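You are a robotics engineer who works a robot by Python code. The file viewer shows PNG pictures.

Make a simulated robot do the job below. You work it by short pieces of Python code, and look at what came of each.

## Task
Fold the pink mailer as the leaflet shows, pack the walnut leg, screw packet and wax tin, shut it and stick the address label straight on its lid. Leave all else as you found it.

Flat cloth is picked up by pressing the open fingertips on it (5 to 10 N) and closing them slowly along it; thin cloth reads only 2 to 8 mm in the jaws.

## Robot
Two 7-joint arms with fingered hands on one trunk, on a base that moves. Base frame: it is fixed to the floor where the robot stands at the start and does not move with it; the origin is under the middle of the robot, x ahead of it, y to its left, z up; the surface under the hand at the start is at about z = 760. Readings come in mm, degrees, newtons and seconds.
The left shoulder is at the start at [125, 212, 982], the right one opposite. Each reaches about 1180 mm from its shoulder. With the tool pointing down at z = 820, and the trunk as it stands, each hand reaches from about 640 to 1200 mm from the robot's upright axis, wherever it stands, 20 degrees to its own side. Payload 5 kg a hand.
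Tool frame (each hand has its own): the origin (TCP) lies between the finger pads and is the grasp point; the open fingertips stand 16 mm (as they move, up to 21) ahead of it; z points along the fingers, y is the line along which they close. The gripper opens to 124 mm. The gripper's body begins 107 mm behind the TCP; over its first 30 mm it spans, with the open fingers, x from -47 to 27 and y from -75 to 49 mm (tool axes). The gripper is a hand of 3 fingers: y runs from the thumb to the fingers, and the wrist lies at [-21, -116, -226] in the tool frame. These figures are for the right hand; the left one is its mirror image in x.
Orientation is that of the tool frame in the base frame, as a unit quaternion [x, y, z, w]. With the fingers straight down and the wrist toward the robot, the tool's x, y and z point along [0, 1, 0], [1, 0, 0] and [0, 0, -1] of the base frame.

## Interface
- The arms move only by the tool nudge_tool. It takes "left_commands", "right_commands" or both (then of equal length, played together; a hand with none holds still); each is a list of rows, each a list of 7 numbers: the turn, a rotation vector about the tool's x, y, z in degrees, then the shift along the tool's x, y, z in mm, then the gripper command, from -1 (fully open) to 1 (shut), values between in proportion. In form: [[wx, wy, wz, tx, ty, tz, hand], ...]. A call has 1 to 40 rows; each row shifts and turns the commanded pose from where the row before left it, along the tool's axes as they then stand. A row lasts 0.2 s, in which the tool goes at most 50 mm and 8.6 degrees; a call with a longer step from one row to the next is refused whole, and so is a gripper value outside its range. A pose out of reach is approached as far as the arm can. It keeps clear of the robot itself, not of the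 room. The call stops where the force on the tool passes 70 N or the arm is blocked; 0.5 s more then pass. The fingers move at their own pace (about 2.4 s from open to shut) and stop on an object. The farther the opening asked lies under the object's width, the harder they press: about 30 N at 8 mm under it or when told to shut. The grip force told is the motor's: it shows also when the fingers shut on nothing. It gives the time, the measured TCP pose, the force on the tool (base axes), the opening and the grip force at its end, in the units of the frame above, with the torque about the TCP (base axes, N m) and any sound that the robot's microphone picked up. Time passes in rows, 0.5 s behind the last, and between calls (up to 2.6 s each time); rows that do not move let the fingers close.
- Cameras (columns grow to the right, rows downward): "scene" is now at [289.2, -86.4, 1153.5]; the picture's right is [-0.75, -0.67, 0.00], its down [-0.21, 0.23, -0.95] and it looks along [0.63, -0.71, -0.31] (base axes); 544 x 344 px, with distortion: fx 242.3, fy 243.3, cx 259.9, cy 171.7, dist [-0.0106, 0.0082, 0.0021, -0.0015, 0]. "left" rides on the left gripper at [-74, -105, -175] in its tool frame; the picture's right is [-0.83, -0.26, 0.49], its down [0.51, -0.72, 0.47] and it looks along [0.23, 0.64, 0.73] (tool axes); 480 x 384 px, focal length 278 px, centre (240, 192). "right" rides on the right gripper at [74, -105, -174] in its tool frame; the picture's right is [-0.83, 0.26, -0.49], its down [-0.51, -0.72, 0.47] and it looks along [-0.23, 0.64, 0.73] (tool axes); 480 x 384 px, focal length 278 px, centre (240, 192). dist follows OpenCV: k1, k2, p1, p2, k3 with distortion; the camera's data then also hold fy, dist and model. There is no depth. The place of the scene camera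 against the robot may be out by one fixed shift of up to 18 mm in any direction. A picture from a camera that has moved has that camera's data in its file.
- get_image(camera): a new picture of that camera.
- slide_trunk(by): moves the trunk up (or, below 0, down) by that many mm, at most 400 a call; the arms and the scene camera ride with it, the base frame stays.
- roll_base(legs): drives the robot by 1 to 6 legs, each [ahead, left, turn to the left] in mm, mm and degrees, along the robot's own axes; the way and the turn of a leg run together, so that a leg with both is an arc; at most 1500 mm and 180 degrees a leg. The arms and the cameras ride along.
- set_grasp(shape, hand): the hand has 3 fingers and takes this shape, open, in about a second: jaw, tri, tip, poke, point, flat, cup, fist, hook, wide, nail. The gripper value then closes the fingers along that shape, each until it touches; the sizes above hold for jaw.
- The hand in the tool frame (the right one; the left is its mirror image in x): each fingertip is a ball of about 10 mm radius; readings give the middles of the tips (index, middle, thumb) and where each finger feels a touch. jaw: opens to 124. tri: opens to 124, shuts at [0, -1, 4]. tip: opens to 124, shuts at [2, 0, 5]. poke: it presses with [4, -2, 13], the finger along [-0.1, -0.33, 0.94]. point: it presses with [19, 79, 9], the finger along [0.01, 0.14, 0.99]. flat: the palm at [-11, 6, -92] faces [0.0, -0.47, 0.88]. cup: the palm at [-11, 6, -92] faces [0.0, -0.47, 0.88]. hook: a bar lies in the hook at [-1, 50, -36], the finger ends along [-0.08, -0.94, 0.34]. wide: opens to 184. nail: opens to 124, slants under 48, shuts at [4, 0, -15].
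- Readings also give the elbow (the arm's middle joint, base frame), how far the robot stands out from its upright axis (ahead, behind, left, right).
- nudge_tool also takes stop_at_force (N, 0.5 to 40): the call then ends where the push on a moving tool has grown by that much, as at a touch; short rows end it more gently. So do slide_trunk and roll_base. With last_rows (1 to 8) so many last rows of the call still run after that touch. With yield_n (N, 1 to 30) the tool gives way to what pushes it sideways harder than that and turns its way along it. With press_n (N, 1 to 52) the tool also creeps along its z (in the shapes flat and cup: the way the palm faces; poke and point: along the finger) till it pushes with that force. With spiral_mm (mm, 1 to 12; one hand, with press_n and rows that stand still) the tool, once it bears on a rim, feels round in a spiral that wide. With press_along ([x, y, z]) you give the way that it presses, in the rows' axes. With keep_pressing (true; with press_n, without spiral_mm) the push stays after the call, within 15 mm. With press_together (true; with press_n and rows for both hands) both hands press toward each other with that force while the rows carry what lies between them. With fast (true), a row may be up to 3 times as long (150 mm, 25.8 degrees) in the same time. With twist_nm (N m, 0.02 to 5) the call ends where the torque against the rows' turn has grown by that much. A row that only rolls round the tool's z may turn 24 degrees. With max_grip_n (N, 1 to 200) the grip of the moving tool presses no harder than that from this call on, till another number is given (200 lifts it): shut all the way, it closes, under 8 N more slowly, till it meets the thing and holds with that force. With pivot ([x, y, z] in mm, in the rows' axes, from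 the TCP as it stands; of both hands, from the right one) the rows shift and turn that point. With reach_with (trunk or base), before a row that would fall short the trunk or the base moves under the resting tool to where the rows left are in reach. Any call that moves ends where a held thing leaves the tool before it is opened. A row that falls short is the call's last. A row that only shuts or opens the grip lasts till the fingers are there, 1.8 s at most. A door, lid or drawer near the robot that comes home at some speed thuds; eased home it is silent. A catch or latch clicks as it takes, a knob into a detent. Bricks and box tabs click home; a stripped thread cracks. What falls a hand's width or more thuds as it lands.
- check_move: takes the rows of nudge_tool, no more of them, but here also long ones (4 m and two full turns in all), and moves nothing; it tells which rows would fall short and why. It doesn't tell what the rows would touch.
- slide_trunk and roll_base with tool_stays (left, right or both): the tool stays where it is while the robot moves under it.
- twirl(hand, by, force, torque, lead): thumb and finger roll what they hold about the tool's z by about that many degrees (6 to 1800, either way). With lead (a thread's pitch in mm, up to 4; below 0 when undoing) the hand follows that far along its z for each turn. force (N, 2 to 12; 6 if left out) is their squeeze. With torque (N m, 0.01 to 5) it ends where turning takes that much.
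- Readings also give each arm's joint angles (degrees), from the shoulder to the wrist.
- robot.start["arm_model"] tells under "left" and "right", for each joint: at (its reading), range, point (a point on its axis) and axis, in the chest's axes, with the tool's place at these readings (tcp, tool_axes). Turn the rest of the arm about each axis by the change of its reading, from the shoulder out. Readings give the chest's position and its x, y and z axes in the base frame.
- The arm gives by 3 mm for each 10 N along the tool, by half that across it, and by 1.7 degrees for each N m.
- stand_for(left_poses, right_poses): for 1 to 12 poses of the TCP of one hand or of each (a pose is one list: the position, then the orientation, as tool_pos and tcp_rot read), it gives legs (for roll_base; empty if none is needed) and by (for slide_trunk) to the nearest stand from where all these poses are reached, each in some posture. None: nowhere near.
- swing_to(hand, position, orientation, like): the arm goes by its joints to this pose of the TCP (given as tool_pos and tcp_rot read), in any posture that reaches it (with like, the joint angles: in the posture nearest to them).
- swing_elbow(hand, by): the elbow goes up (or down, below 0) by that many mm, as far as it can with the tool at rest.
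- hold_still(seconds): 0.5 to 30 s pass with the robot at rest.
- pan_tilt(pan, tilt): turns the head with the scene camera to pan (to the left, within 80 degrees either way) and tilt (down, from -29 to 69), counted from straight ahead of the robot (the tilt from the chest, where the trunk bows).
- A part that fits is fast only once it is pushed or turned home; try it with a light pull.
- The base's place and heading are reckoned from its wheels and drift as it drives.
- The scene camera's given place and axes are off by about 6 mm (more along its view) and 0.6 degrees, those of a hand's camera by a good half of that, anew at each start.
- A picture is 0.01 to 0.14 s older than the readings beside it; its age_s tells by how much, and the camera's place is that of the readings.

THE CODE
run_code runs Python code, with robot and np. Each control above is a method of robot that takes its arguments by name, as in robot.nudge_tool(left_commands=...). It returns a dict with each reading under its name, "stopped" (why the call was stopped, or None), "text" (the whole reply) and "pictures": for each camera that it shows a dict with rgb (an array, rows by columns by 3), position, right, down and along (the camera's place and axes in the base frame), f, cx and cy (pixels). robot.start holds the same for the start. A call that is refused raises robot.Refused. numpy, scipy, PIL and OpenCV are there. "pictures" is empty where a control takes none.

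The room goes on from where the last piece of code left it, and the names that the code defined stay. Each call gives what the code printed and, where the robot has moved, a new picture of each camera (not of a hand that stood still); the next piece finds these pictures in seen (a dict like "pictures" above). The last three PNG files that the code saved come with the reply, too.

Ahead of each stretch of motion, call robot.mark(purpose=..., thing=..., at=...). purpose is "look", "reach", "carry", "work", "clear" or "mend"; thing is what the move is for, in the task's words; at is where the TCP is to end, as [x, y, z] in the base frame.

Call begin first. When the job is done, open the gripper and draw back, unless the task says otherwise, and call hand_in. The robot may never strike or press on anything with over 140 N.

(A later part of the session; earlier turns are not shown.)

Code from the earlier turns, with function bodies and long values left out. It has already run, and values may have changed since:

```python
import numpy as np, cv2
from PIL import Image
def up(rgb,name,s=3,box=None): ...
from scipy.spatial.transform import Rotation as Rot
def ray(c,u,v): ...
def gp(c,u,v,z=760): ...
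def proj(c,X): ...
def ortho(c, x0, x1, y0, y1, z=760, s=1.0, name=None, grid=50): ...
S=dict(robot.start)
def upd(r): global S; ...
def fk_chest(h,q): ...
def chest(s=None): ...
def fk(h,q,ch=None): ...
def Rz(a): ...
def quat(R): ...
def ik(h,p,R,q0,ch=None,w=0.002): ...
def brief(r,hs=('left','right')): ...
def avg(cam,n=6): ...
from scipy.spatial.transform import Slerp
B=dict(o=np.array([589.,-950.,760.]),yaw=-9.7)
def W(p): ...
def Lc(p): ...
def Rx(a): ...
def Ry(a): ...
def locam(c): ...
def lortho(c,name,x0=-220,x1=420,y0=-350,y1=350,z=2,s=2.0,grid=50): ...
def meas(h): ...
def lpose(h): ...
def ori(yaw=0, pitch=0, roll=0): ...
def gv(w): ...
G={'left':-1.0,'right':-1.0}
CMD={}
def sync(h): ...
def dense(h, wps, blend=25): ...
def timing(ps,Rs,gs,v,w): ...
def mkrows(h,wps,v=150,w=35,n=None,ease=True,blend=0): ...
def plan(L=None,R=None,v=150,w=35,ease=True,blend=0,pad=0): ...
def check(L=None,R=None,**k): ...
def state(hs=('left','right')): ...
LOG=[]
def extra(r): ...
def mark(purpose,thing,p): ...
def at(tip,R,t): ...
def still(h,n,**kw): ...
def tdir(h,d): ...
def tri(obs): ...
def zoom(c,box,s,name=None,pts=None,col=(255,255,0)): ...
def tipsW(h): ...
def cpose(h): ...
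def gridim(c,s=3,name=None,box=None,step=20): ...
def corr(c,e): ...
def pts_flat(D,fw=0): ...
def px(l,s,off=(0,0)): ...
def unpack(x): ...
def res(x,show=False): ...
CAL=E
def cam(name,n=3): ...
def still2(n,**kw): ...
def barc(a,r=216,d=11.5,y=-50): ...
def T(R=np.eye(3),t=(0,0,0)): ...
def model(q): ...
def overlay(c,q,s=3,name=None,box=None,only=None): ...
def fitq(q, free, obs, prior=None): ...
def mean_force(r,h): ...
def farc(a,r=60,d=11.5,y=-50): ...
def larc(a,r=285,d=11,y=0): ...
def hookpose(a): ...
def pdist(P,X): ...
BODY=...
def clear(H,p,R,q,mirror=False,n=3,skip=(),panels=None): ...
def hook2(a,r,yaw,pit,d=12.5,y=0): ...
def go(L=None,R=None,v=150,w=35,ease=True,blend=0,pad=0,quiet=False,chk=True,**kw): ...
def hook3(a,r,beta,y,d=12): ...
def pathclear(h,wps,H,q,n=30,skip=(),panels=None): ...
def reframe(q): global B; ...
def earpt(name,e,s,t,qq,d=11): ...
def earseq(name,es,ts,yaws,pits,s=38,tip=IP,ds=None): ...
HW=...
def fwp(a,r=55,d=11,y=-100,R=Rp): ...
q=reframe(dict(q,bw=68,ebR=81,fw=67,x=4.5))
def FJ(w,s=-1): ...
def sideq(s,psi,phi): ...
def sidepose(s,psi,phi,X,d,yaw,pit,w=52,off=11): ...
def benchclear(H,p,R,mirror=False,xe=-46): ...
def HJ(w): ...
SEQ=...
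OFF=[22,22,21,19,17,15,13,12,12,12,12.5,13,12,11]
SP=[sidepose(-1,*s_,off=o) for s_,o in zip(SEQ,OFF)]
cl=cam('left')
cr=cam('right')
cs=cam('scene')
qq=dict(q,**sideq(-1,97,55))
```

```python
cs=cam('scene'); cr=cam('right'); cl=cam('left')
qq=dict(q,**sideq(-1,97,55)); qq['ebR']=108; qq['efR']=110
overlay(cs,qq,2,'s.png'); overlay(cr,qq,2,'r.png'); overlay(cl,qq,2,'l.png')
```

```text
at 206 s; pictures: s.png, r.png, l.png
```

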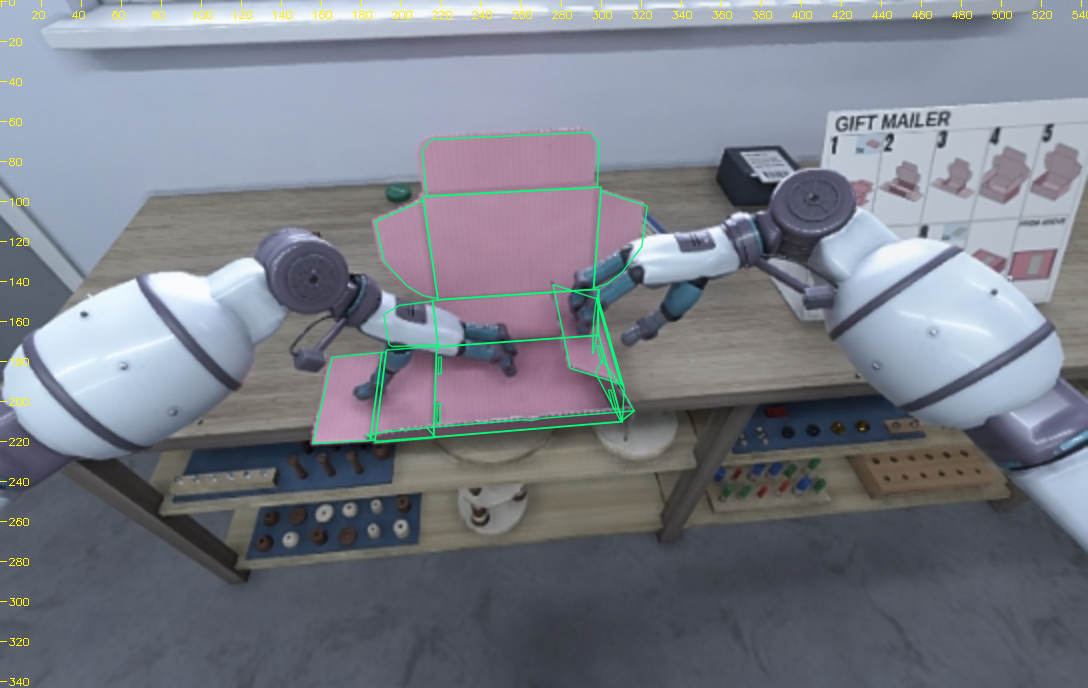

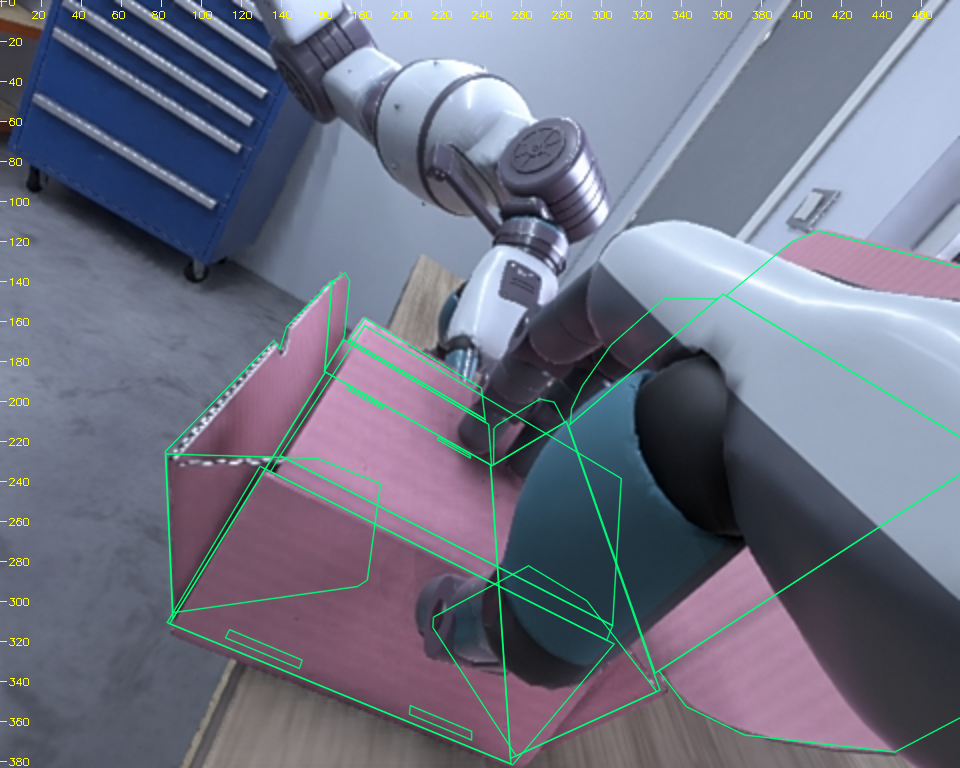

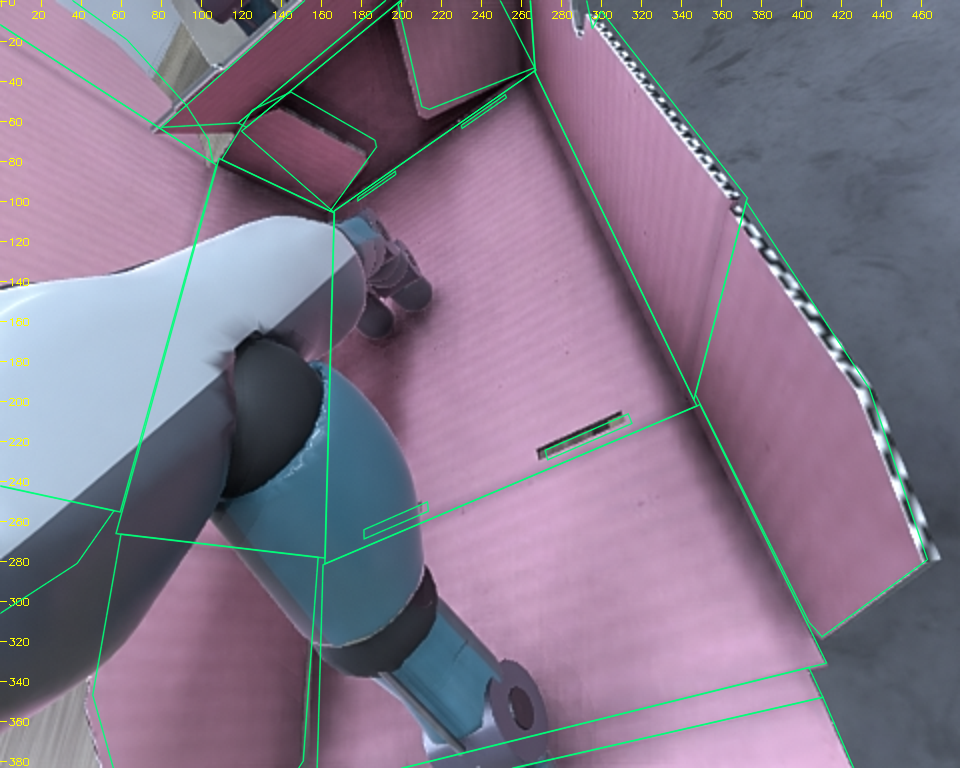

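```python
mark('work','pink mailer: roll right inner wall over',SP[12][0])
g=gv(52)
r=go(R=[(SP[11][0],SP[11][1],g)],v=40,w=20,pad=2)
cl=cam('left'); cr=cam('right')
qq=dict(q,**sideq(-1,94,86)); qq['ebR']=108; qq['efR']=110
overlay(cl,qq,4,'l.png',(0,0,300,160),only=['base']); overlay(cr,qq,2,'r.png')
```

```text
right err [-0.5 -1.6  6.4] ang 1.0
t 207.9 stopped None
right: p=[-4.0, -106.9, 95.4] z=[-0.0, 0.29, -0.96] y=[0.01, 0.96, 0.29] F=[-0.7, -2.6, 17.9] w=51.1 gf=0.1
   tips=[[-11.5, -70.5, 100.0], [12.4, -71.4, 100.7], [-4.2, -141.7, 81.5]] J=[74, 44, -42, 101, 104, -74, -56] el=[-356.0, -496.0, 179.0]
  >> left_mean force: [2.26, 0.37, 15.27]
  >> left_still pressing with: 16
  >> left_touch: [-, [10.3, 107.3, -7.8], [0.4, -103.2, -10.5]]
  >> right_mean force: [-1.04, -1.52, 18.03]
  >> right_touch: [[14.5, 38.0, 16.8], [-12.4, 32.8, 16.0], -]
  >> right joints allow a turn about the tool's z of: [200.0, -140.0]
at 208 s; pictures: scene, right, l.png, r.png
```

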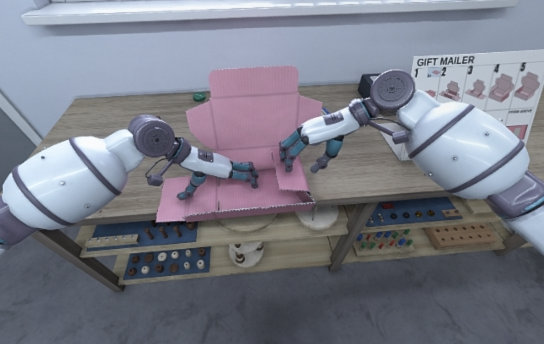

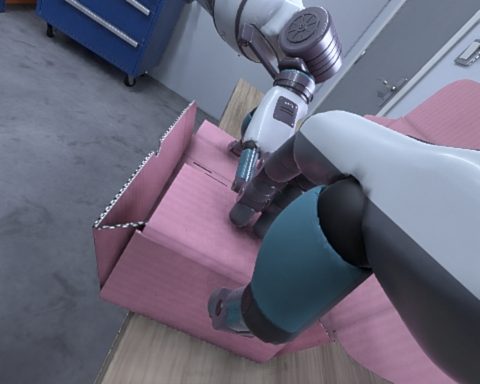

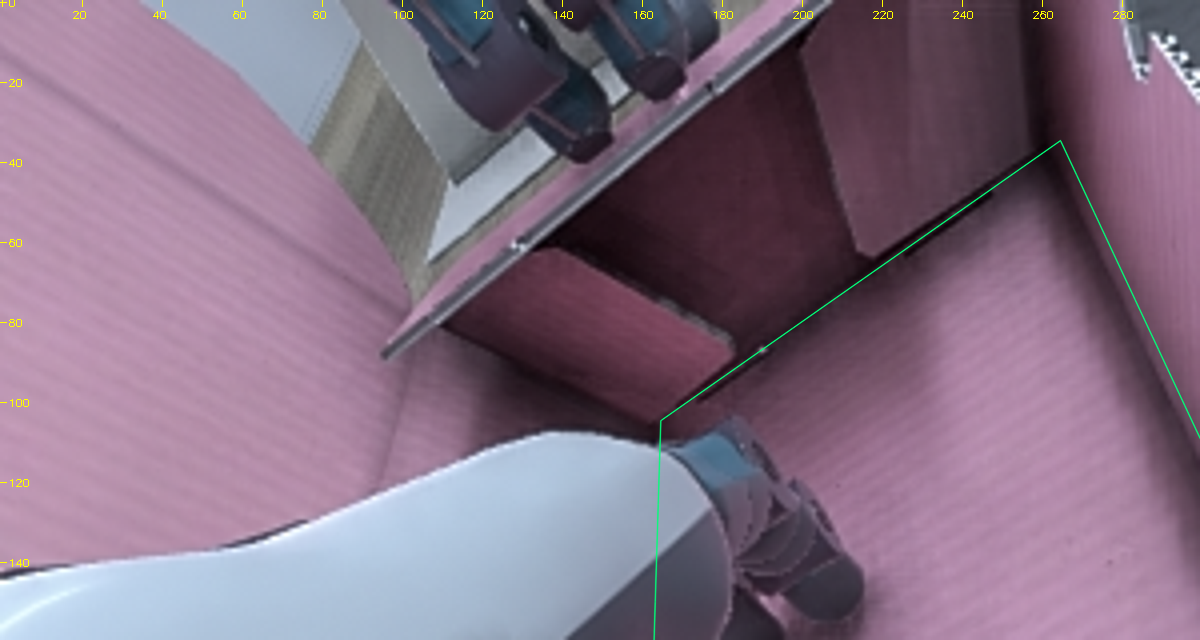

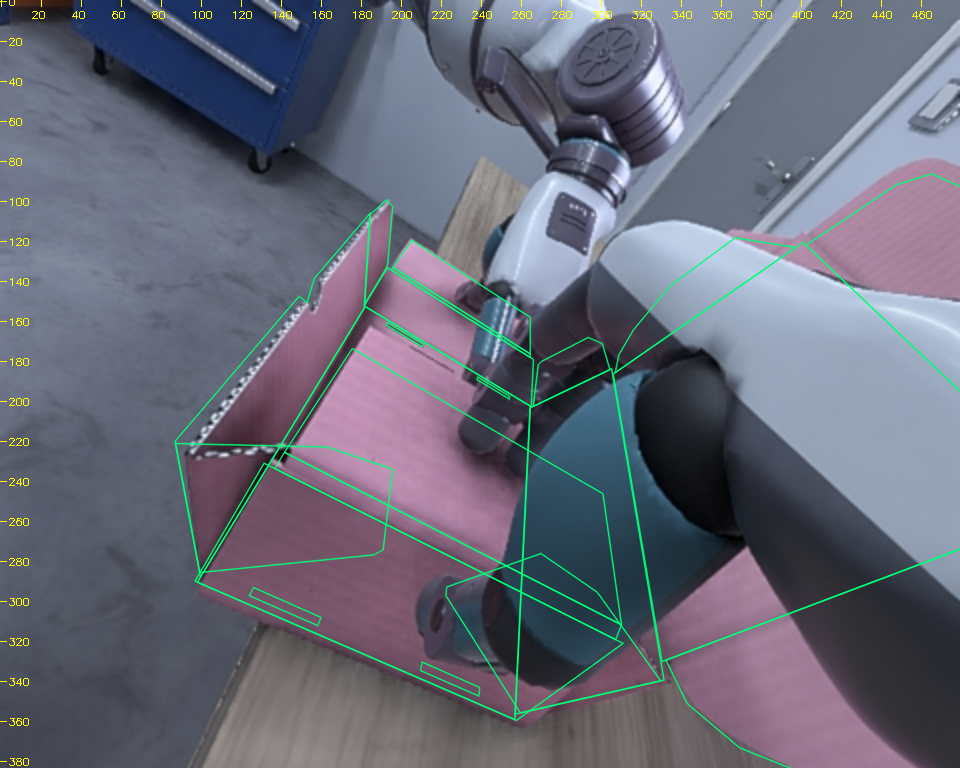

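```python
cs=cam('scene',5)
im=gridim(cl,5,None,(80,0,300,130)); im=np.clip(im.astype(float)*1.5,0,255).astype(np.uint8); Image.fromarray(im).save('l.png')
gridim(cs,7,'s.png',(240,120,340,225))
gridim(cr,3,'r.png',(60,80,380,384))
```

```text
at 208 s; pictures: l.png, s.png, r.png
```

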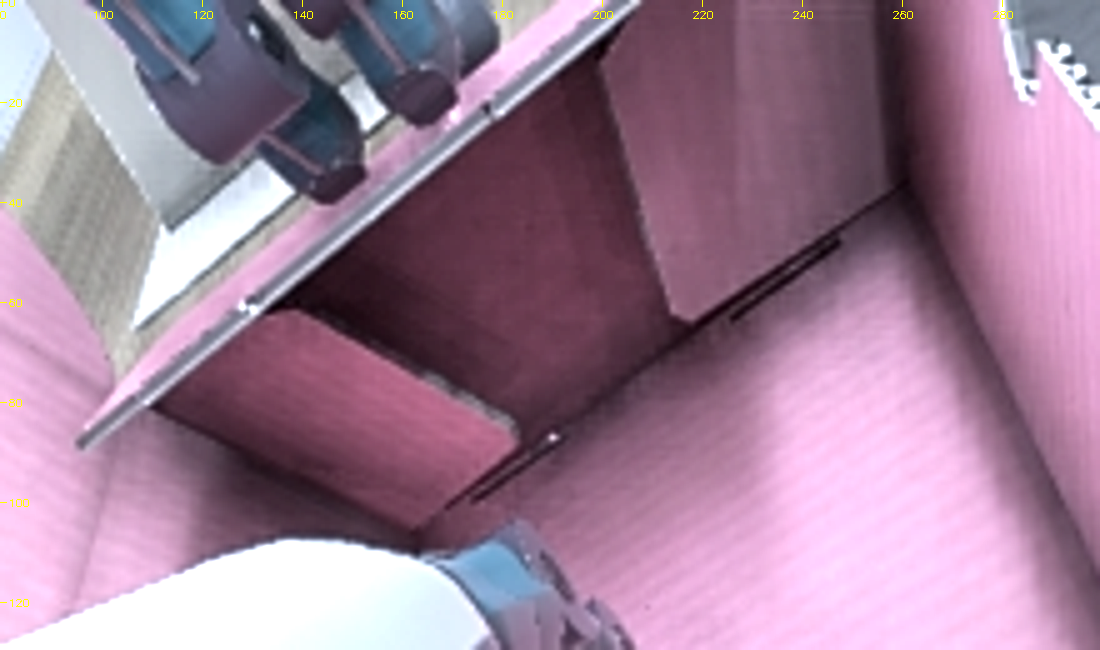

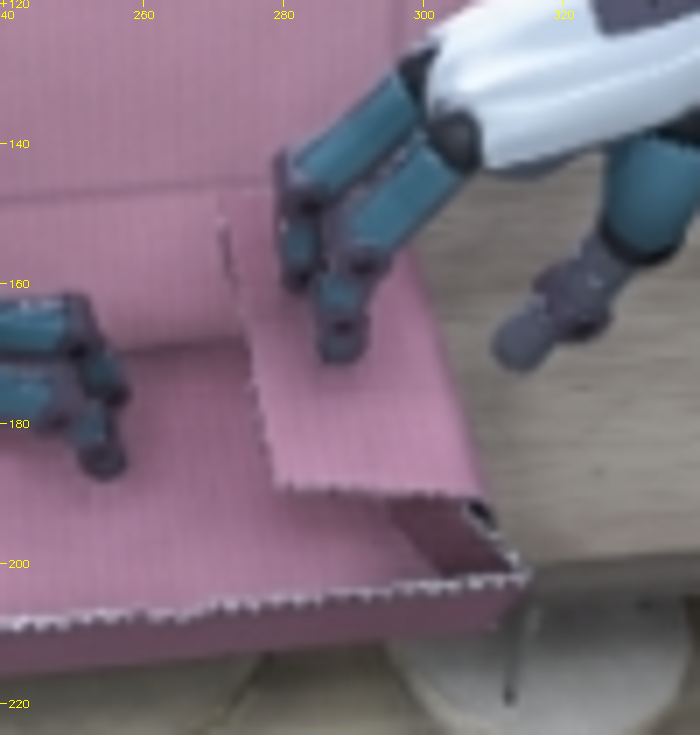

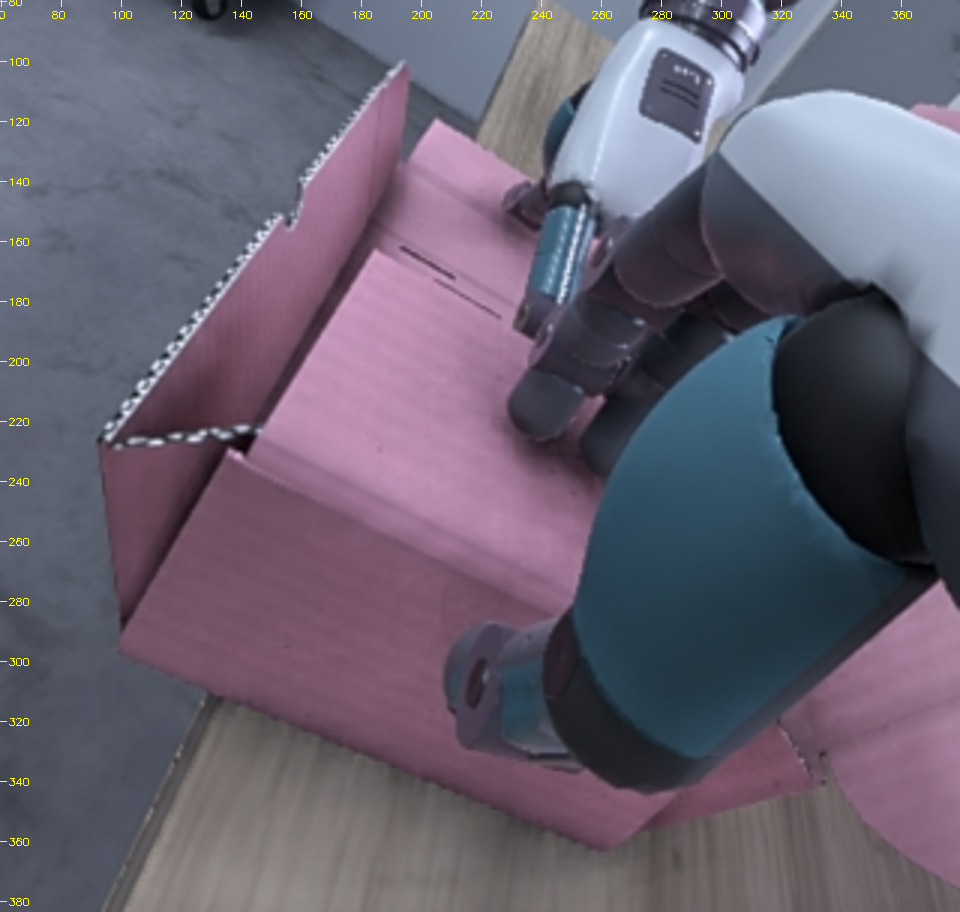

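```python
obsL={('ebR',3):(139,61),('ebR',2):(182.5,84.5),('ebR',0):(162,104),('efR',3):(200,12),('efR',2):(214,62),('efR',1):(218,64),('base',0):(261,36),('siR',2):(96,88)}
obsR={('fw',6):(94,226),('soR',3):(136,230),('soR',0):(99,297),('soR',1):(262,362),('siR',3):(185,163),('bw',3):(334,340),('fw',4):(157,154),('efL',3):None}
obsR.pop(('efL',3))
q0=dict(q,soR=95,stR=40,siR=40,ebR=108,efR=108)
q1=fitq(q0,['x','y','yaw','z','fw','bw','efR','ebR','soR','stR','siR'],[(cl,obsL),(cr,obsR)])
M=model(q1)[0]
for k in('efR','ebR','soR','stR','siR'): print(k,M[k].round(1).tolist())
overlay(cl,q1,4,'l.png',(60,0,330,160)); overlay(cr,q1,2,'r.png'); overlay(cs,q1,4,'s.png',(140,50,350,240))
```

```text
res [ 0.2 -0.3 -1.   0.2 -1.   1.5  0.2 -0.1  0.5 -0.4 -0.1 -1.6  0.8 -0.6
 -1.   0.3  1.   0.9  1.   0.4 -0.3 -2.4 -2.   0.  -0.3  0.4 -1.3  0.4
 -0.2 -0.1]
{'bw': 69.9, 'lid': 10.8, 'fw': 70.2, 'x': 1.9, 'yaw': 0.6, 'y': -2.0, 'ebR': 123.1, 'ebL': -3.4, 'efR': 123.5, 'soR': 98.8, 'stR': 38.6, 'siR': 31.4, 'z': -0.3}
efR [[-76.8, -125.8, 3.5], [-22.6, -86.6, 24.2], [-20.6, -84.4, 28.2], [-37.5, -84.6, 75.2], [-61.4, -98.6, 80.4], [-100.9, -126.1, 70.3]]
ebR [[83.2, -124.2, 3.5], [28.1, -86.5, 24.6], [26.0, -84.3, 28.6], [43.1, -84.2, 75.5], [67.4, -97.6, 80.5], [107.6, -123.9, 70.2]]
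soR [[-76.8, -128.3, 0.7], [83.2, -126.7, 0.7], [83.1, -115.0, 75.8], [-76.9, -116.7, 75.8]]
stR [[-72.9, -116.7, 75.8], [79.1, -115.1, 75.8], [79.0, -110.4, 80.1], [-73.0, -112.0, 80.1]]
siR [[-73.0, -112.0, 80.1], [79.0, -110.4, 80.1], [75.8, -38.4, 94.3], [-71.2, -39.9, 94.3]]
at 208 s; pictures: l.png, r.png, s.png
```

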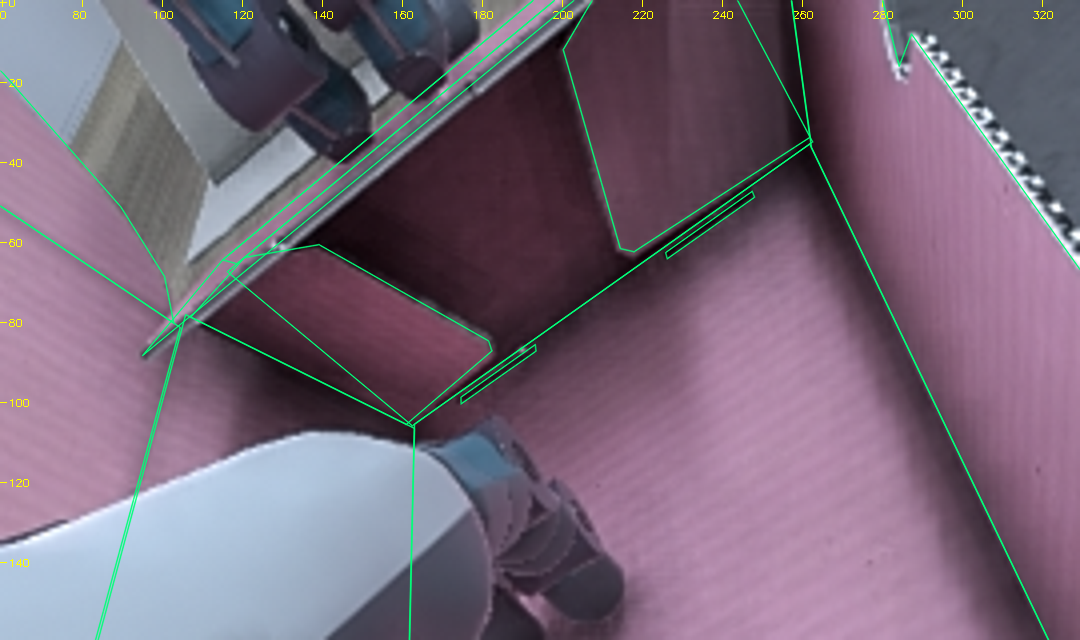

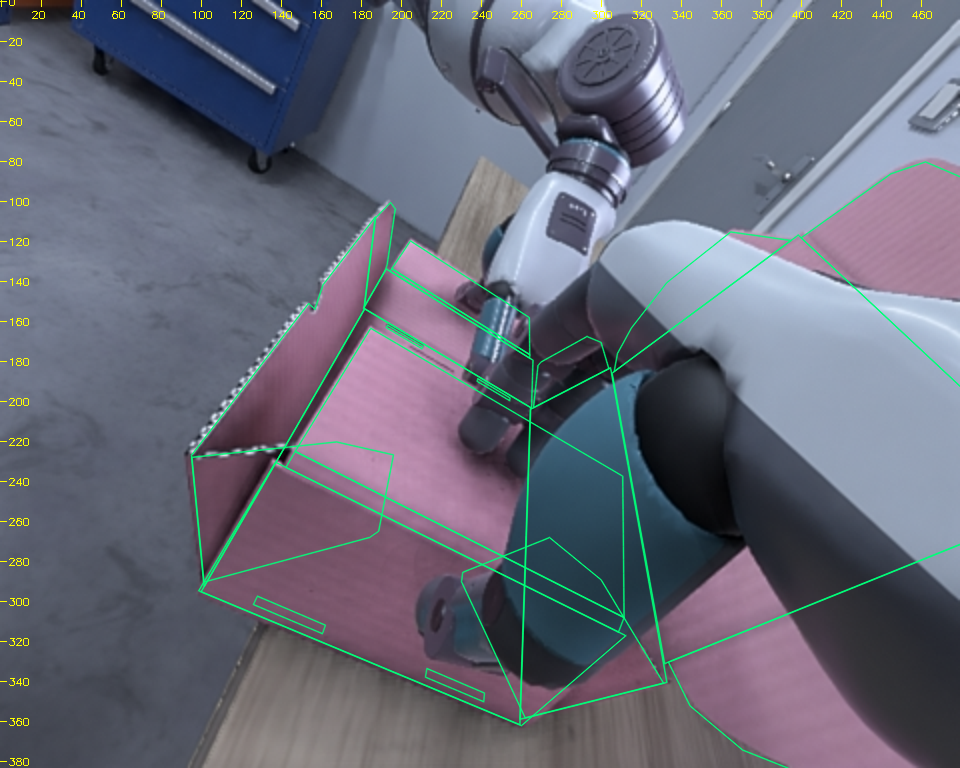

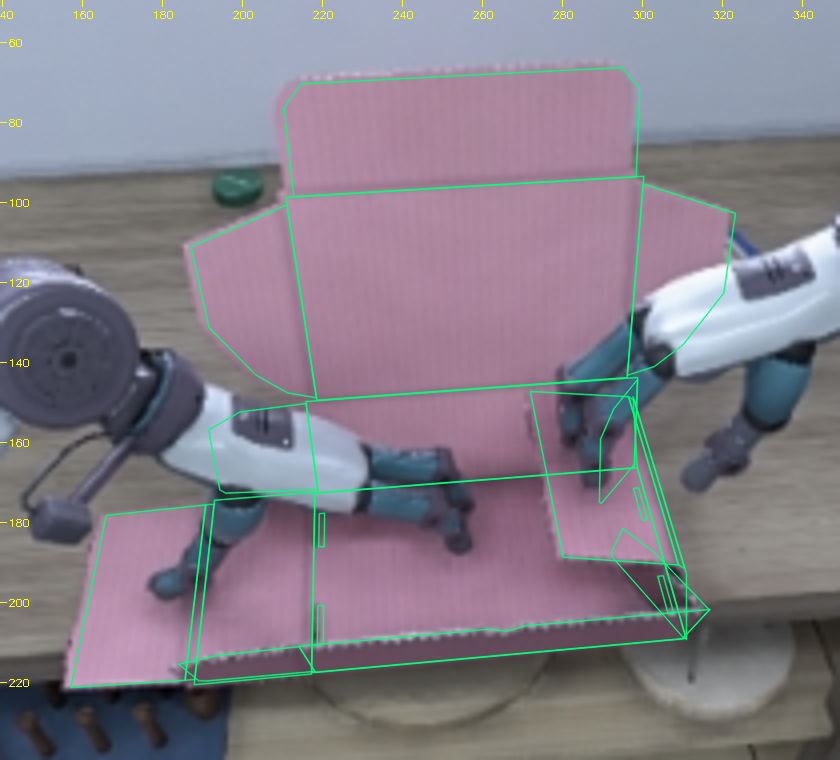

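```python
print(HW); print(BODY); print(G)
print([k for k in S.keys()])
gridim(cs,8,'s.png',(140,125,270,215))
```

```text
{'tp1': ((-5, -55, -75), 20), 'tp2': ((-8, -52, -100), 22), 'imcp': ((8, 42, -90), 15), 'mmcp': ((-17, 42, -90), 15), 'palm': ((-5, 10, -110), 30), 'palm2': ((-10, -40, -140), 35), 'wb': ((-15, -85, -170), 40), 'wr': ((-21, -116, -226), 60), 'cam': ((74, -105, -174), 25), 'stalk': ((35, -100, -175), 12), 'tt': ((0, -104, -19), 11), 'tk': ((0, -80, -22), 14), 'tm': ((0, -68, -50), 14), 'it': ((9, 101, -19), 10), 'i1': ((9, 100, -42), 12), 'i2': ((9, 85, -62), 13), 'mt': ((-16, 101, -19), 10), 'm1': ((-16, 100, -42), 12), 'm2': ((-16, 85, -62), 13)}
{'tp1': ((-5, -55, -75), 20), 'tp2': ((-8, -52, -100), 22), 'imcp': ((8, 42, -90), 15), 'mmcp': ((-17, 42, -90), 15), 'palm': ((-5, 10, -110), 30), 'palm2': ((-10, -40, -140), 35), 'wb': ((-15, -85, -170), 40), 'wr': ((-21, -116, -226), 60), 'cam': ((74, -105, -174), 25), 'stalk': ((35, -100, -175), 12)}
{'left': -1.0, 'right': 0.16129032258064513}
['stopped', 'text', 'time', 'left_tool_pos', 'left_tcp_rot', 'left_ft_force', 'left_ft_torque', 'left_gripper_width', 'left_grip_force', 'left_shape', 'left_fingertips', 'left_joint angles', 'left_elbow', 'right_tool_pos', 'right_tcp_rot', 'right_ft_force', 'right_ft_torque', 'right_gripper_width', 'right_grip_force', 'right_shape', 'right_fingertips', 'right_joint angles', 'right_elbow', 'trunk travel left (down, up)', 'robot x, y, heading', 'stands out', 'chest position', 'chest axes', 'head pan, tilt', 'pictures', 'arm_model', "left joints allow a turn about the tool's z of", "right joints allow a turn about the tool's z of", 'left_mean force', 'right_mean force', 'left_still pressing with', 'left_touch', 'stopped in row 7 (right hand)', 'right_touch', 'right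 hand out of reach, approached as far as the arm can', 'stopped in row 5 (right hand)']
at 208 s; pictures: s.png
```

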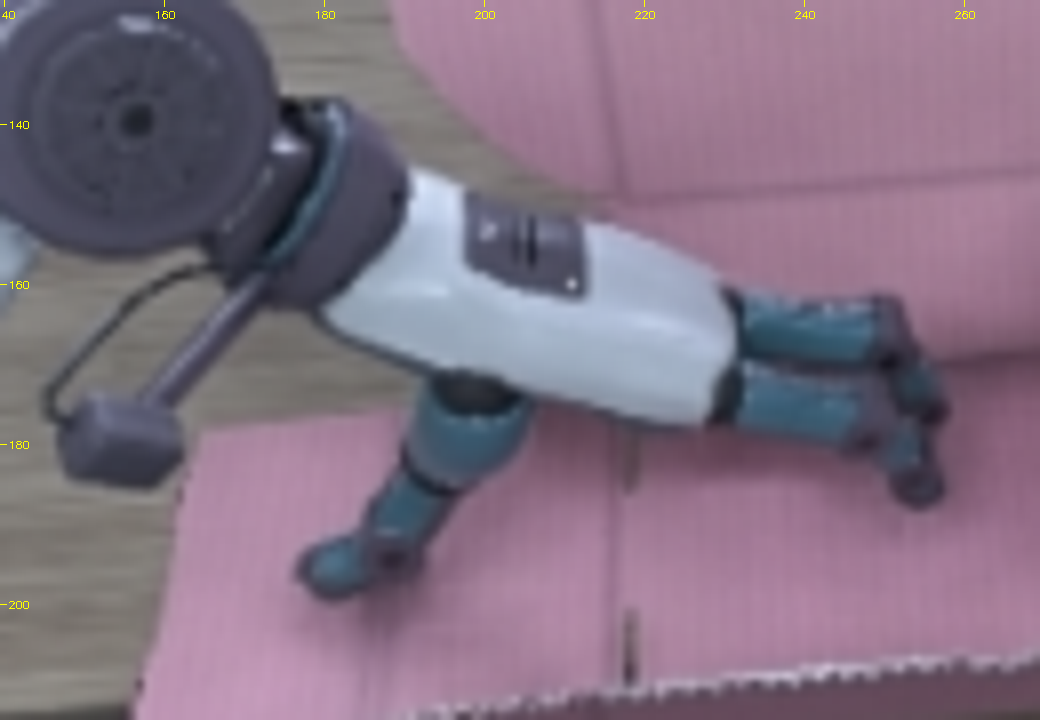

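```python
import math,time
from scipy.optimize import minimize
D2R=math.pi/180
class Sim:
    # right side, coordinates: u = inward distance from base hinge (Y+125.5), z up, x along the hinge (front ear, doubled)
    def __init__(s,mu=0.3,muf=0.3,a0=68,dh=1.0,hold=False):
        s.mu,s.muf,s.a0,s.dh,s.hold=mu,muf,a0,dh,hold
        s.x=np.array([a0,88.,88,10,10,0,0]); s.p=[42.,0,0]; s.N=None; s.f=None; s.t=None
    def geo(s,x):
        a,e,ps,st,si=[v*D2R for v in x[:5]]
        P0=(0.,1.); d0=(-math.cos(ps),math.sin(ps)); P1=(76*d0[0],1+76*d0[1])
        d1=(-math.cos(ps+st),math.sin(ps+st)); P2=(P1[0]+6.3*d1[0],P1[1]+6.3*d1[1]); d2=(-math.cos(ps+st+si),math.sin(ps+st+si))
        E=[]
        for h,l in((70+s.dh,49),(57+s.dh,74),(72+s.dh,25)):
            o=l*math.sin(e); E.append((-79-h*math.cos(a)+o*math.sin(a),2.5-l*math.cos(e),1+h*math.sin(a)+o*math.cos(a)))
        return (P0,d0,76),(P1,d1,6.3),(P2,d2,73.5),E
    def con(s,x,f,t):
        A,Bb,C,E=s.geo(x); out=[]
        def loc(Pn,u,z):
            (p,d,L)=Pn; du,dz=u-p[0],z-p[1]; return du*d[0]+dz*d[1],du*d[1]-dz*d[0]   # along, inside(+)
        for (X,u,z) in E:
            for k,Pn in enumerate((A,Bb,C)):
                al,ins=loc(Pn,u,z); ok=-1.0<al<Pn[2]+1.0 and X>-76.5 and ins>-4
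                out.append(((1.8 if k==0 else 1.2)-ins if ok else -9,al,X,s.mu,2))
        al,ins=loc(C,f[0]+x[5],f[1]+x[6]); out.append((10.9+ins if al<75 else -9,al,0,s.muf,1))
        if t is None: out.append((-9,0,0,0,1))
        else:
            al,ins=loc(A,t[0]+x[5],t[1]+x[6]); out.append((11.9+ins if al<77 else -9,al,0,s.muf,1))
        return out
    KC=25.
    def en(s,x,f,t,c0,N):
        a,e,ps,st,si=x[:5]; K=1000*D2R*0.5
        U=K*(2*0.0055*(a-(90 if s.hold else s.a0))**2*(10 if s.hold else 1)+2*0.0016*(e-82)**2+0.0036*(ps-s.p[0])**2+0.0034*((st-s.p[1])**2+(si-s.p[2])**2))
        U+=K*(2*0.3*max(0,a-93)**2+0.1*(max(0,st-140)**2+max(0,si-140)**2+max(0,e-140)**2))
        U+=0.5*(6.7*x[5]**2+3.0*x[6]**2)
        for (pen,al,X,mu,m),c,n in zip(s.con(x,f,t),c0,N):
            if pen>0: U+=m*0.5*s.KC*pen*pen
            if n>0: U+=m*mu*n*math.sqrt((al-c[1])**2+(X-c[2])**2+0.0009)
        return U
    def step(s,f,t=None):
        if s.f is None: s.f,s.t=f,t
        c0=s.con(s.x,s.f,s.t if s.t is not None else t); N=s.N if s.N is not None else [0]*len(c0); x=s.x
        for it in range(4):
            x=minimize(lambda y:s.en(y,f,t,c0,N)+0.02*np.sum((y-s.x)**2),x,method='BFGS',options=dict(gtol=2e-2,maxiter=60)).x
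            Nn=[s.KC*max(0,c[0]) for c in s.con(x,f,t)]; N=[0.5*(u+v) for u,v in zip(N,Nn)]
        s.x,s.N,s.f,s.t=x,Nn,f,t
        s.p=[max(p,0.62*(v-20)) for p,v in zip(s.p,x[2:5])]
    def run(s,path,ds=1.0,every=6,pr=True):
        k=0
        for f,t in path:
            f0=np.array(s.f if s.f is not None else f,float); t0=None if t is None else np.array(s.t if s.t is not None else t,float)
            n=max(1,int(np.linalg.norm(np.array(f)-f0)/ds))
            for i in range(1,n+1):
                s.step(tuple(f0+(np.array(f)-f0)*i/n),None if t is None else tuple(t0+(np.array(t)-t0)*i/n)); k+=1
                if pr and (k%every==0 or i==n): print('  f',np.round(s.f),'a,e,psi,st,si',s.x[:5].round(0),'F',np.round([6.7*s.x[5],3*s.x[6]],1),'Near',round(sum(s.N[:9]),1),'Nt',round(s.N[-1],1))
        return s
# executed finger path (commanded), in u,z
def fu(i): 
    p=SP[i][0]+SP[i][1]@FJ(52,-1); return (p[1]+125.5+1,p[2])
print([np.round(fu(i)).tolist() for i in range(7,14)])
t0=time.time()
for mu in(0.2,0.3,0.45):
    print('mu',mu); s=Sim(mu); s.run([(fu(i),None) for i in(7,8,9,10,11)],every=100)
print(time.time()-t0)
```

```text
[[-2.0, 140.0], [21.0, 138.0], [37.0, 130.0], [51.0, 116.0], [57.0, 94.0], [62.0, 73.0], [59.0, 53.0]]
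mu 0.2
  f [ -2. 140.] a,e,psi,st,si [68. 85. 81. 14. 13.] F [-0.9  0.1] Near 0.0 Nt 0.0
  f [ 21. 138.] a,e,psi,st,si [68. 83. 83. 24. 20.] F [-1.   0.4] Near 0.0 Nt 0.0
  f [ 37. 130.] a,e,psi,st,si [68. 85. 82. 32. 27.] F [-1.   0.7] Near 0.2 Nt 0.0
  f [ 51. 116.] a,e,psi,st,si [70. 90. 81. 39. 38.] F [-1.1  1.4] Near 1.1 Nt 0.0
  f [57. 94.] a,e,psi,st,si [78. 93. 80. 44. 53.] F [-0.5  3. ] Near 3.2 Nt 0.0
mu 0.3
  f [ -2. 140.] a,e,psi,st,si [68. 85. 81. 14. 13.] F [-0.9  0.1] Near 0.0 Nt 0.0
  f [ 21. 138.] a,e,psi,st,si [68. 83. 83. 24. 20.] F [-1.   0.4] Near 0.0 Nt 0.0
  f [ 37. 130.] a,e,psi,st,si [68. 85. 82. 32. 27.] F [-1.   0.7] Near 0.3 Nt 0.0
  f [ 51. 116.] a,e,psi,st,si [70. 91. 83. 38. 38.] F [-1.1  1.6] Near 1.7 Nt 0.0
  f [57. 94.] a,e,psi,st,si [76. 96. 82. 38. 57.] F [0.4 5.2] Near 7.0 Nt 0.0
mu 0.45
  f [ -2. 140.] a,e,psi,st,si [68. 85. 81. 14. 13.] F [-0.9  0.1] Near 0.0 Nt 0.0
  f [ 21. 138.] a,e,psi,st,si [68. 83. 83. 24. 20.] F [-1.   0.4] Near 0.0 Nt 0.0
  f [ 37. 130.] a,e,psi,st,si [68. 85. 83. 32. 27.] F [-1.1  0.8] Near 0.4 Nt 0.0
  f [ 51. 116.] a,e,psi,st,si [69. 92. 84. 33. 40.] F [-0.8  2.6] Near 4.0 Nt 0.0
  f [57. 94.] a,e,psi,st,si [ 72. 108.  93.  24.  56.] F [ 2.1 11. ] Near 19.8 Nt 0.0
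6.531057596206665
at 208 s; pictures: none, as the robot has not moved
```

```python
Ri=Rz(-B['yaw'])
for r in LOG[-8:]:
    p=Lc(r['right_tool_pos']); R=Ri@Rot.from_quat(r['right_tcp_rot']).as_matrix()
    tips=[p+R@np.array(t) for t in r['right_fingertips']]
    print(r['time'],'f',((tips[0]+tips[1])/2).round(1),'th',tips[2].round(1),'F',(Ri@np.array(r['right_ft_force'])).round(1), 'mean',(Ri@np.array(r['right_mean force'])).round(2) if 'right_mean force' in r else None,'T',(Ri@np.array(r['right_ft_torque'])).round(2), r.get('right_touch'), list(r['pictures'].keys()))
print(CAL)
```

```text
186.3 f [ -43.3 -122.6   78.4] th [ -64.4 -119.7   76.8] F [ 0.2 -0.1 -0.4] mean [0.18 0.11 0.37] T [ 0.02 -0.04 -0.05] [[25.4, 84.9, 7.7], None, None] []
188.2 f [ -55.2 -207.6   80. ] th [ -73.3 -197.7   78. ] F [-0.1 -0.  -0.4] mean None T [ 0.   -0.02 -0.03] None []
189.4 f [ -83.1 -265.2  110.2] th [ -99.1 -252.1  108.5] F [-0.1 -0.7  0.4] mean None T [-0.01 -0.05  0.  ] None []
197.6 f [ -65.7 -256.5  -22.8] th [ -89.6 -255.2  -90.4] F [-0.   0.4  0.2] mean [-0.25 -0.1  -0.75] T [ 0.    0.   -0.03] [None, [-16.8, 64.1, -8.4], None] []
200.5 f [ -44.3 -224.9   96.3] th [ -62.2 -240.6   27.8] F [ 0.7 -1.1 -0.9] mean [-0.03 -1.11 -0.71] T [ 0.03 -0.01 -0.04] [[16.8, 53.1, -7.1], None, None] []
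204.0 f [   1.3 -108.9  135.5] th [  -2.2 -158.9   82.7] F [ 0.1 -0.6  0. ] mean [-0.15 -1.32 -0.1 ] T [ 0.02 -0.03  0.02] [[14.1, 37.0, 15.8], None, None] []
206.3 f [  0.6 -79.2 114. ] th [  -2.8 -143.    79.2] F [0.9 0.4 4.4] mean [ 0.62 -0.46  3.41] T [ 0.11  0.05 -0.02] [[13.9, 36.8, 15.8], None, None] []
207.9 f [  0.5 -70.9 100.3] th [  -4.2 -141.7   81.5] F [-0.7 -2.6 17.9] mean [-0.91 -1.6  18.03] T [0.67 0.16 0.11] [[14.5, 38.0, 16.8], [-12.4, 32.8, 16.0], None] []
{'scene': array([-1.16047396,  4.74458615, -7.7568209 , -0.22935901,  0.09197014,
        0.53861585]), 'left': array([-0.40412799,  3.50320046, -5.08620377,  0.18114557, -0.04578676,
        0.10200663]), 'right': array([ 2.24105477, -3.46897733,  1.54641053, -0.03709861,  0.13191711,
       -0.16395896])}
at 208 s; pictures: none, as the robot has not moved
```

```python
class Sim2(Sim):
    def __init__(s,mu=0.3,muf=0.3,ki=0.0034,ko=0.004,cpl=0.0,a0=68,dh=1.0,kw=0.0055,ke=0.0016,hold=False):
        Sim.__init__(s,mu,muf,a0,dh,hold); s.ki,s.ko,s.cpl,s.kw,s.ke=ki,ko,cpl,kw,ke
    def en(s,x,f,t,c0,N):
        a,e,ps,st,si=x[:5]; K=1000*D2R*0.5
        U=K*(2*s.kw*(a-(90 if s.hold else s.a0))**2*(10 if s.hold else 1)+2*s.ke*(e-82)**2+s.ko*(ps-s.p[0])**2+s.ki*((st-s.p[1])**2+(si-s.p[2])**2)+s.cpl*(st-si)**2)
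        U+=K*(2*0.3*max(0,a-93)**2+0.1*(max(0,st-140)**2+max(0,si-140)**2+max(0,e-140)**2))
        U+=0.5*(6.7*x[5]**2+3.0*x[6]**2)
        for (pen,al,X,mu,m),c,n in zip(s.con(x,f,t),c0,N):
            if pen>0: U+=m*0.5*s.KC*pen*pen
            if n>0: U+=m*mu*n*math.sqrt((al-c[1])**2+(X-c[2])**2+0.0009)
        return U
def rep(s): return f"{s.x[:5].round(0)} F={np.round([6.7*s.x[5],3*s.x[6]],1)} N={sum(s.N[:9]):.0f}"
P=[(-2,140),(18,136),(37,128),(48,114),(55,93)]
t0=time.time()
for ki,cpl,mu in[(0.006,0,0.3),(0.009,0,0.3),(0.0034,0.1,0.3),(0.006,0.1,0.3),(0.009,0.1,0.3),(0.006,0,0.5),(0.006,0.1,0.5),(0.0034,0.1,0.5)]:
    s=Sim2(mu,0.3,ki,cpl=cpl); o=[]
    for i,f in enumerate(P):
        s.run([(f,None)],pr=False)
        if i in(1,3,4): o.append(rep(s))
    print(ki,cpl,mu,' | '.join(o))
print('seen: [68 - 91 . .] F=(-1.3,0) | [68 109 97 phi55] F=(-.5,3.4) | [70 123 99 phi70] F=(-1.6,18)',time.time()-t0)
```

```text
0.006 0 0.3 [68. 88. 88. 17. 16.] F=[-1.5  1. ] N=0 | [70. 98. 89. 33. 33.] F=[-1.2  3.1] N=2 | [ 76. 102.  88.  39.  50.] F=[0.5 7.1] N=8
0.009 0 0.3 [68. 94. 91. 13. 12.] F=[-1.7  1.4] N=0 | [ 72. 116. 102.  20.  20.] F=[-1.8  4.7] N=2 | [ 75. 122. 102.  33.  35.] F=[ 0.3 10. ] N=6
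0.0034 0.1 0.3 [68. 82. 80. 24. 24.] F=[-1.1  0.4] N=0 | [70. 89. 79. 40. 40.] F=[-1.   1.8] N=2 | [78. 97. 79. 49. 49.] F=[0.4 5.5] N=6
0.006 0.1 0.3 [68. 88. 88. 17. 17.] F=[-1.5  1. ] N=0 | [70. 98. 89. 33. 33.] F=[-1.2  3.1] N=2 | [ 76. 103.  88.  44.  45.] F=[0.4 7. ] N=7
0.009 0.1 0.3 [68. 94. 91. 12. 12.] F=[-1.7  1.4] N=0 | [ 72. 116. 102.  20.  20.] F=[-1.8  4.7] N=2 | [ 75. 122. 102.  34.  34.] F=[ 0.3 10. ] N=6
0.006 0 0.5 [68. 88. 88. 17. 16.] F=[-1.5  1. ] N=0 | [70. 98. 90. 31. 34.] F=[-0.9  4.1] N=4 | [ 73. 115.  98.  27.  47.] F=[ 2.  12.7] N=17
0.006 0.1 0.5 [68. 88. 88. 17. 17.] F=[-1.5  1. ] N=0 | [70. 99. 90. 32. 33.] F=[-0.9  4.1] N=4 | [ 74. 118.  99.  36.  36.] F=[ 1.7 12.4] N=15
0.0034 0.1 0.5 [68. 82. 80. 24. 24.] F=[-1.1  0.4] N=0 | [69. 91. 82. 38. 38.] F=[-0.4  4.2] N=6 | [ 72. 115.  96.  38.  39.] F=[ 2.  12.7] N=17
seen: [68 - 91 . .] F=(-1.3,0) | [68 109 97 phi55] F=(-.5,3.4) | [70 123 99 phi70] F=(-1.6,18) 14.354331493377686
at 208 s; pictures: none, as the robot has not moved
```

```python
q=reframe(q1); q['z']=0; print(q,B)
def gw(w): return float(np.clip(1-2*w/184,-1,1))
def Rend(yaw=10,pit=15,roll=0):
    # left hand pointing along -Y, y toward +X; yaw>0: finger side leads (deeper)
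    R0=np.array([[0,0,-1],[1,0,0],[0,-1,0]],float).T
    return Rz(-yaw)@Rx(pit)@R0@Rz(roll)
R=Rend(); print(R.round(2))
p0,R0=lpose('left'); print(p0,R0.round(2))
sl=Slerp([0,1],Rot.from_matrix([R0,Rend(10,18)]))
Ppre=np.array([22,228,40.])
wps=[(p0+[0,0,30],R0,-1),(p0+[0,45,62],sl(0.06).as_matrix(),-1),([0,255,75],sl(0.4).as_matrix(),gw(178)),([12,262,55],sl(0.8).as_matrix(),gw(172)),(Ppre,Rend(10,18),gw(168))]
print(Lc(CMD['left'][0]))
pathclear('left',wps,HW,q,n=26)
check(L=wps,v=130,w=38,blend=0.3)
```

```text
{'bw': 69.9, 'lid': 10.8, 'fw': 70.2, 'x': 0, 'yaw': 0, 'y': 0, 'ebR': 123.1, 'ebL': -3.4, 'efR': 123.5, 'soR': 98.8, 'stR': 38.6, 'siR': 31.4, 'z': 0} {'o': array([ 444.01587008, -932.59928817,  760.3       ]), 'yaw': -4.2}
[[ 0.04  0.98 -0.17]
 [ 0.25 -0.17 -0.95]
 [-0.97  0.   -0.26]]
[  7.25972792 120.75526858  -6.6       ] [[ 0.99  0.12  0.03]
 [ 0.12 -0.99 -0.01]
 [ 0.02  0.01 -1.  ]]
[  7.49580991 120.27125898  -8.4       ]
0.0:-3tt/siL L472 z-1 | 0.5:13tt/siL L473 z14 | 1.0:28tt/siL L474 z30 | 1.3:36tt/siL L488 z38 | 1.6:44tt/siL L502 z46 | 1.9:50mt/bw L516 z54 | 2.1:49mt/bw L530 z57 | 2.2:46m1/lid L545 z56 | 2.4:41m1/duL L560 z56 | 2.5:36m1/duL L575 z56 | 2.6:31m1/duL L591 z56 | 2.8:27m1/duL L608 z57 | 2.9:27m1/duL L624 z58 | 3.1:29m1/duL L635 z56 | 3.2:31m1/duL L641 z53 | 3.3:33i1/duL L646 z50 | 3.4:32mt/ebL L652 z47 | 3.5:30mt/ebL L658 z45 | 3.7:30mt/ebL L665 z43 | 3.8:32mt/ebL L671 z41 | 3.9:36mt/ebL L678 z40 | 4.0:38it/ebL L684 z39 | 4.3:33it/ebL L681 z38 | 4.5:29it/ebL L679 z36 | 4.8:26it/ebL L677 z29 | 5.0:25it/ebL L675 z21
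17 rows: every row is in reach
left fingertips at the last pose, as now bent (base frame): [[584.0, -716.0, 807.0], [587.0, -710.0, 783.0], [387.0, -663.0, 800.0]]
at 208 s; pictures: scene
```

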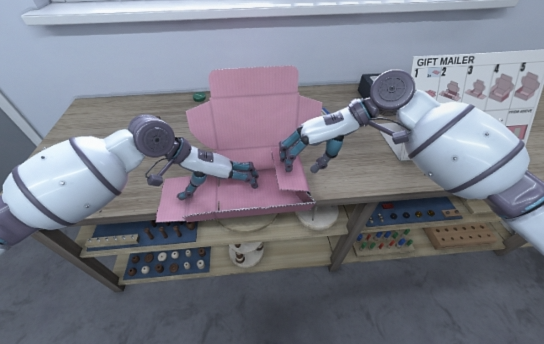

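```python
Ppre=np.array([28,232,42.]); wps[-1]=(Ppre,Rend(10,18),gw(168))
mark('reach','pink mailer: front and back walls, by their left ears',Ppre)
r=go(L=wps,v=130,w=38,blend=0.3); state(('right',))
print(S['left_fingertips'])
cl=cam('left'); cs=cam('scene')
overlay(cl,q,2,'l.png'); overlay(cs,q,4,'s.png',(100,50,350,240))
```

```text
left err [ 0.4 -1.4 -7.6] ang 0.6
t 212.5 stopped None
left: p=[28.4, 230.6, 34.4] z=[-0.17, -0.93, -0.31] y=[0.98, -0.18, -0.01] F=[-0.4, -0.5, -0.1] w=168.4 gf=0.1
   tips=[[122.8, 222.3, 44.8], [123.3, 228.7, 22.5], [-64.3, 258.5, 39.4]] J=[44, 60, -33, 100, 135, -31, -5] el=[-431.0, 662.0, 179.0]
  >> right_touch: [[13.8, 36.9, 15.6], [-11.9, 33.8, 16.4], -]
  >> left joints allow a turn about the tool's z of: [160.0, -190.0]
right: p=[-5.4, -106.1, 93.8] z=[0.0, 0.28, -0.96] y=[0.02, 0.96, 0.28] F=[-3.2, -3.7, 17.3] w=52.1 gf=0.0
   tips=[[-13.2, -71.9, 99.4], [11.2, -70.7, 99.1], [-5.8, -141.0, 79.9]] J=[74, 44, -42, 101, 104, -74, -56] el=[-362.0, -492.0, 177.0]
[[-8.0, 94.3, -11.8], [15.2, 93.8, -10.9], [-0.5, -96.2, -11.6]]
at 213 s; pictures: scene, left, l.png, s.png
```

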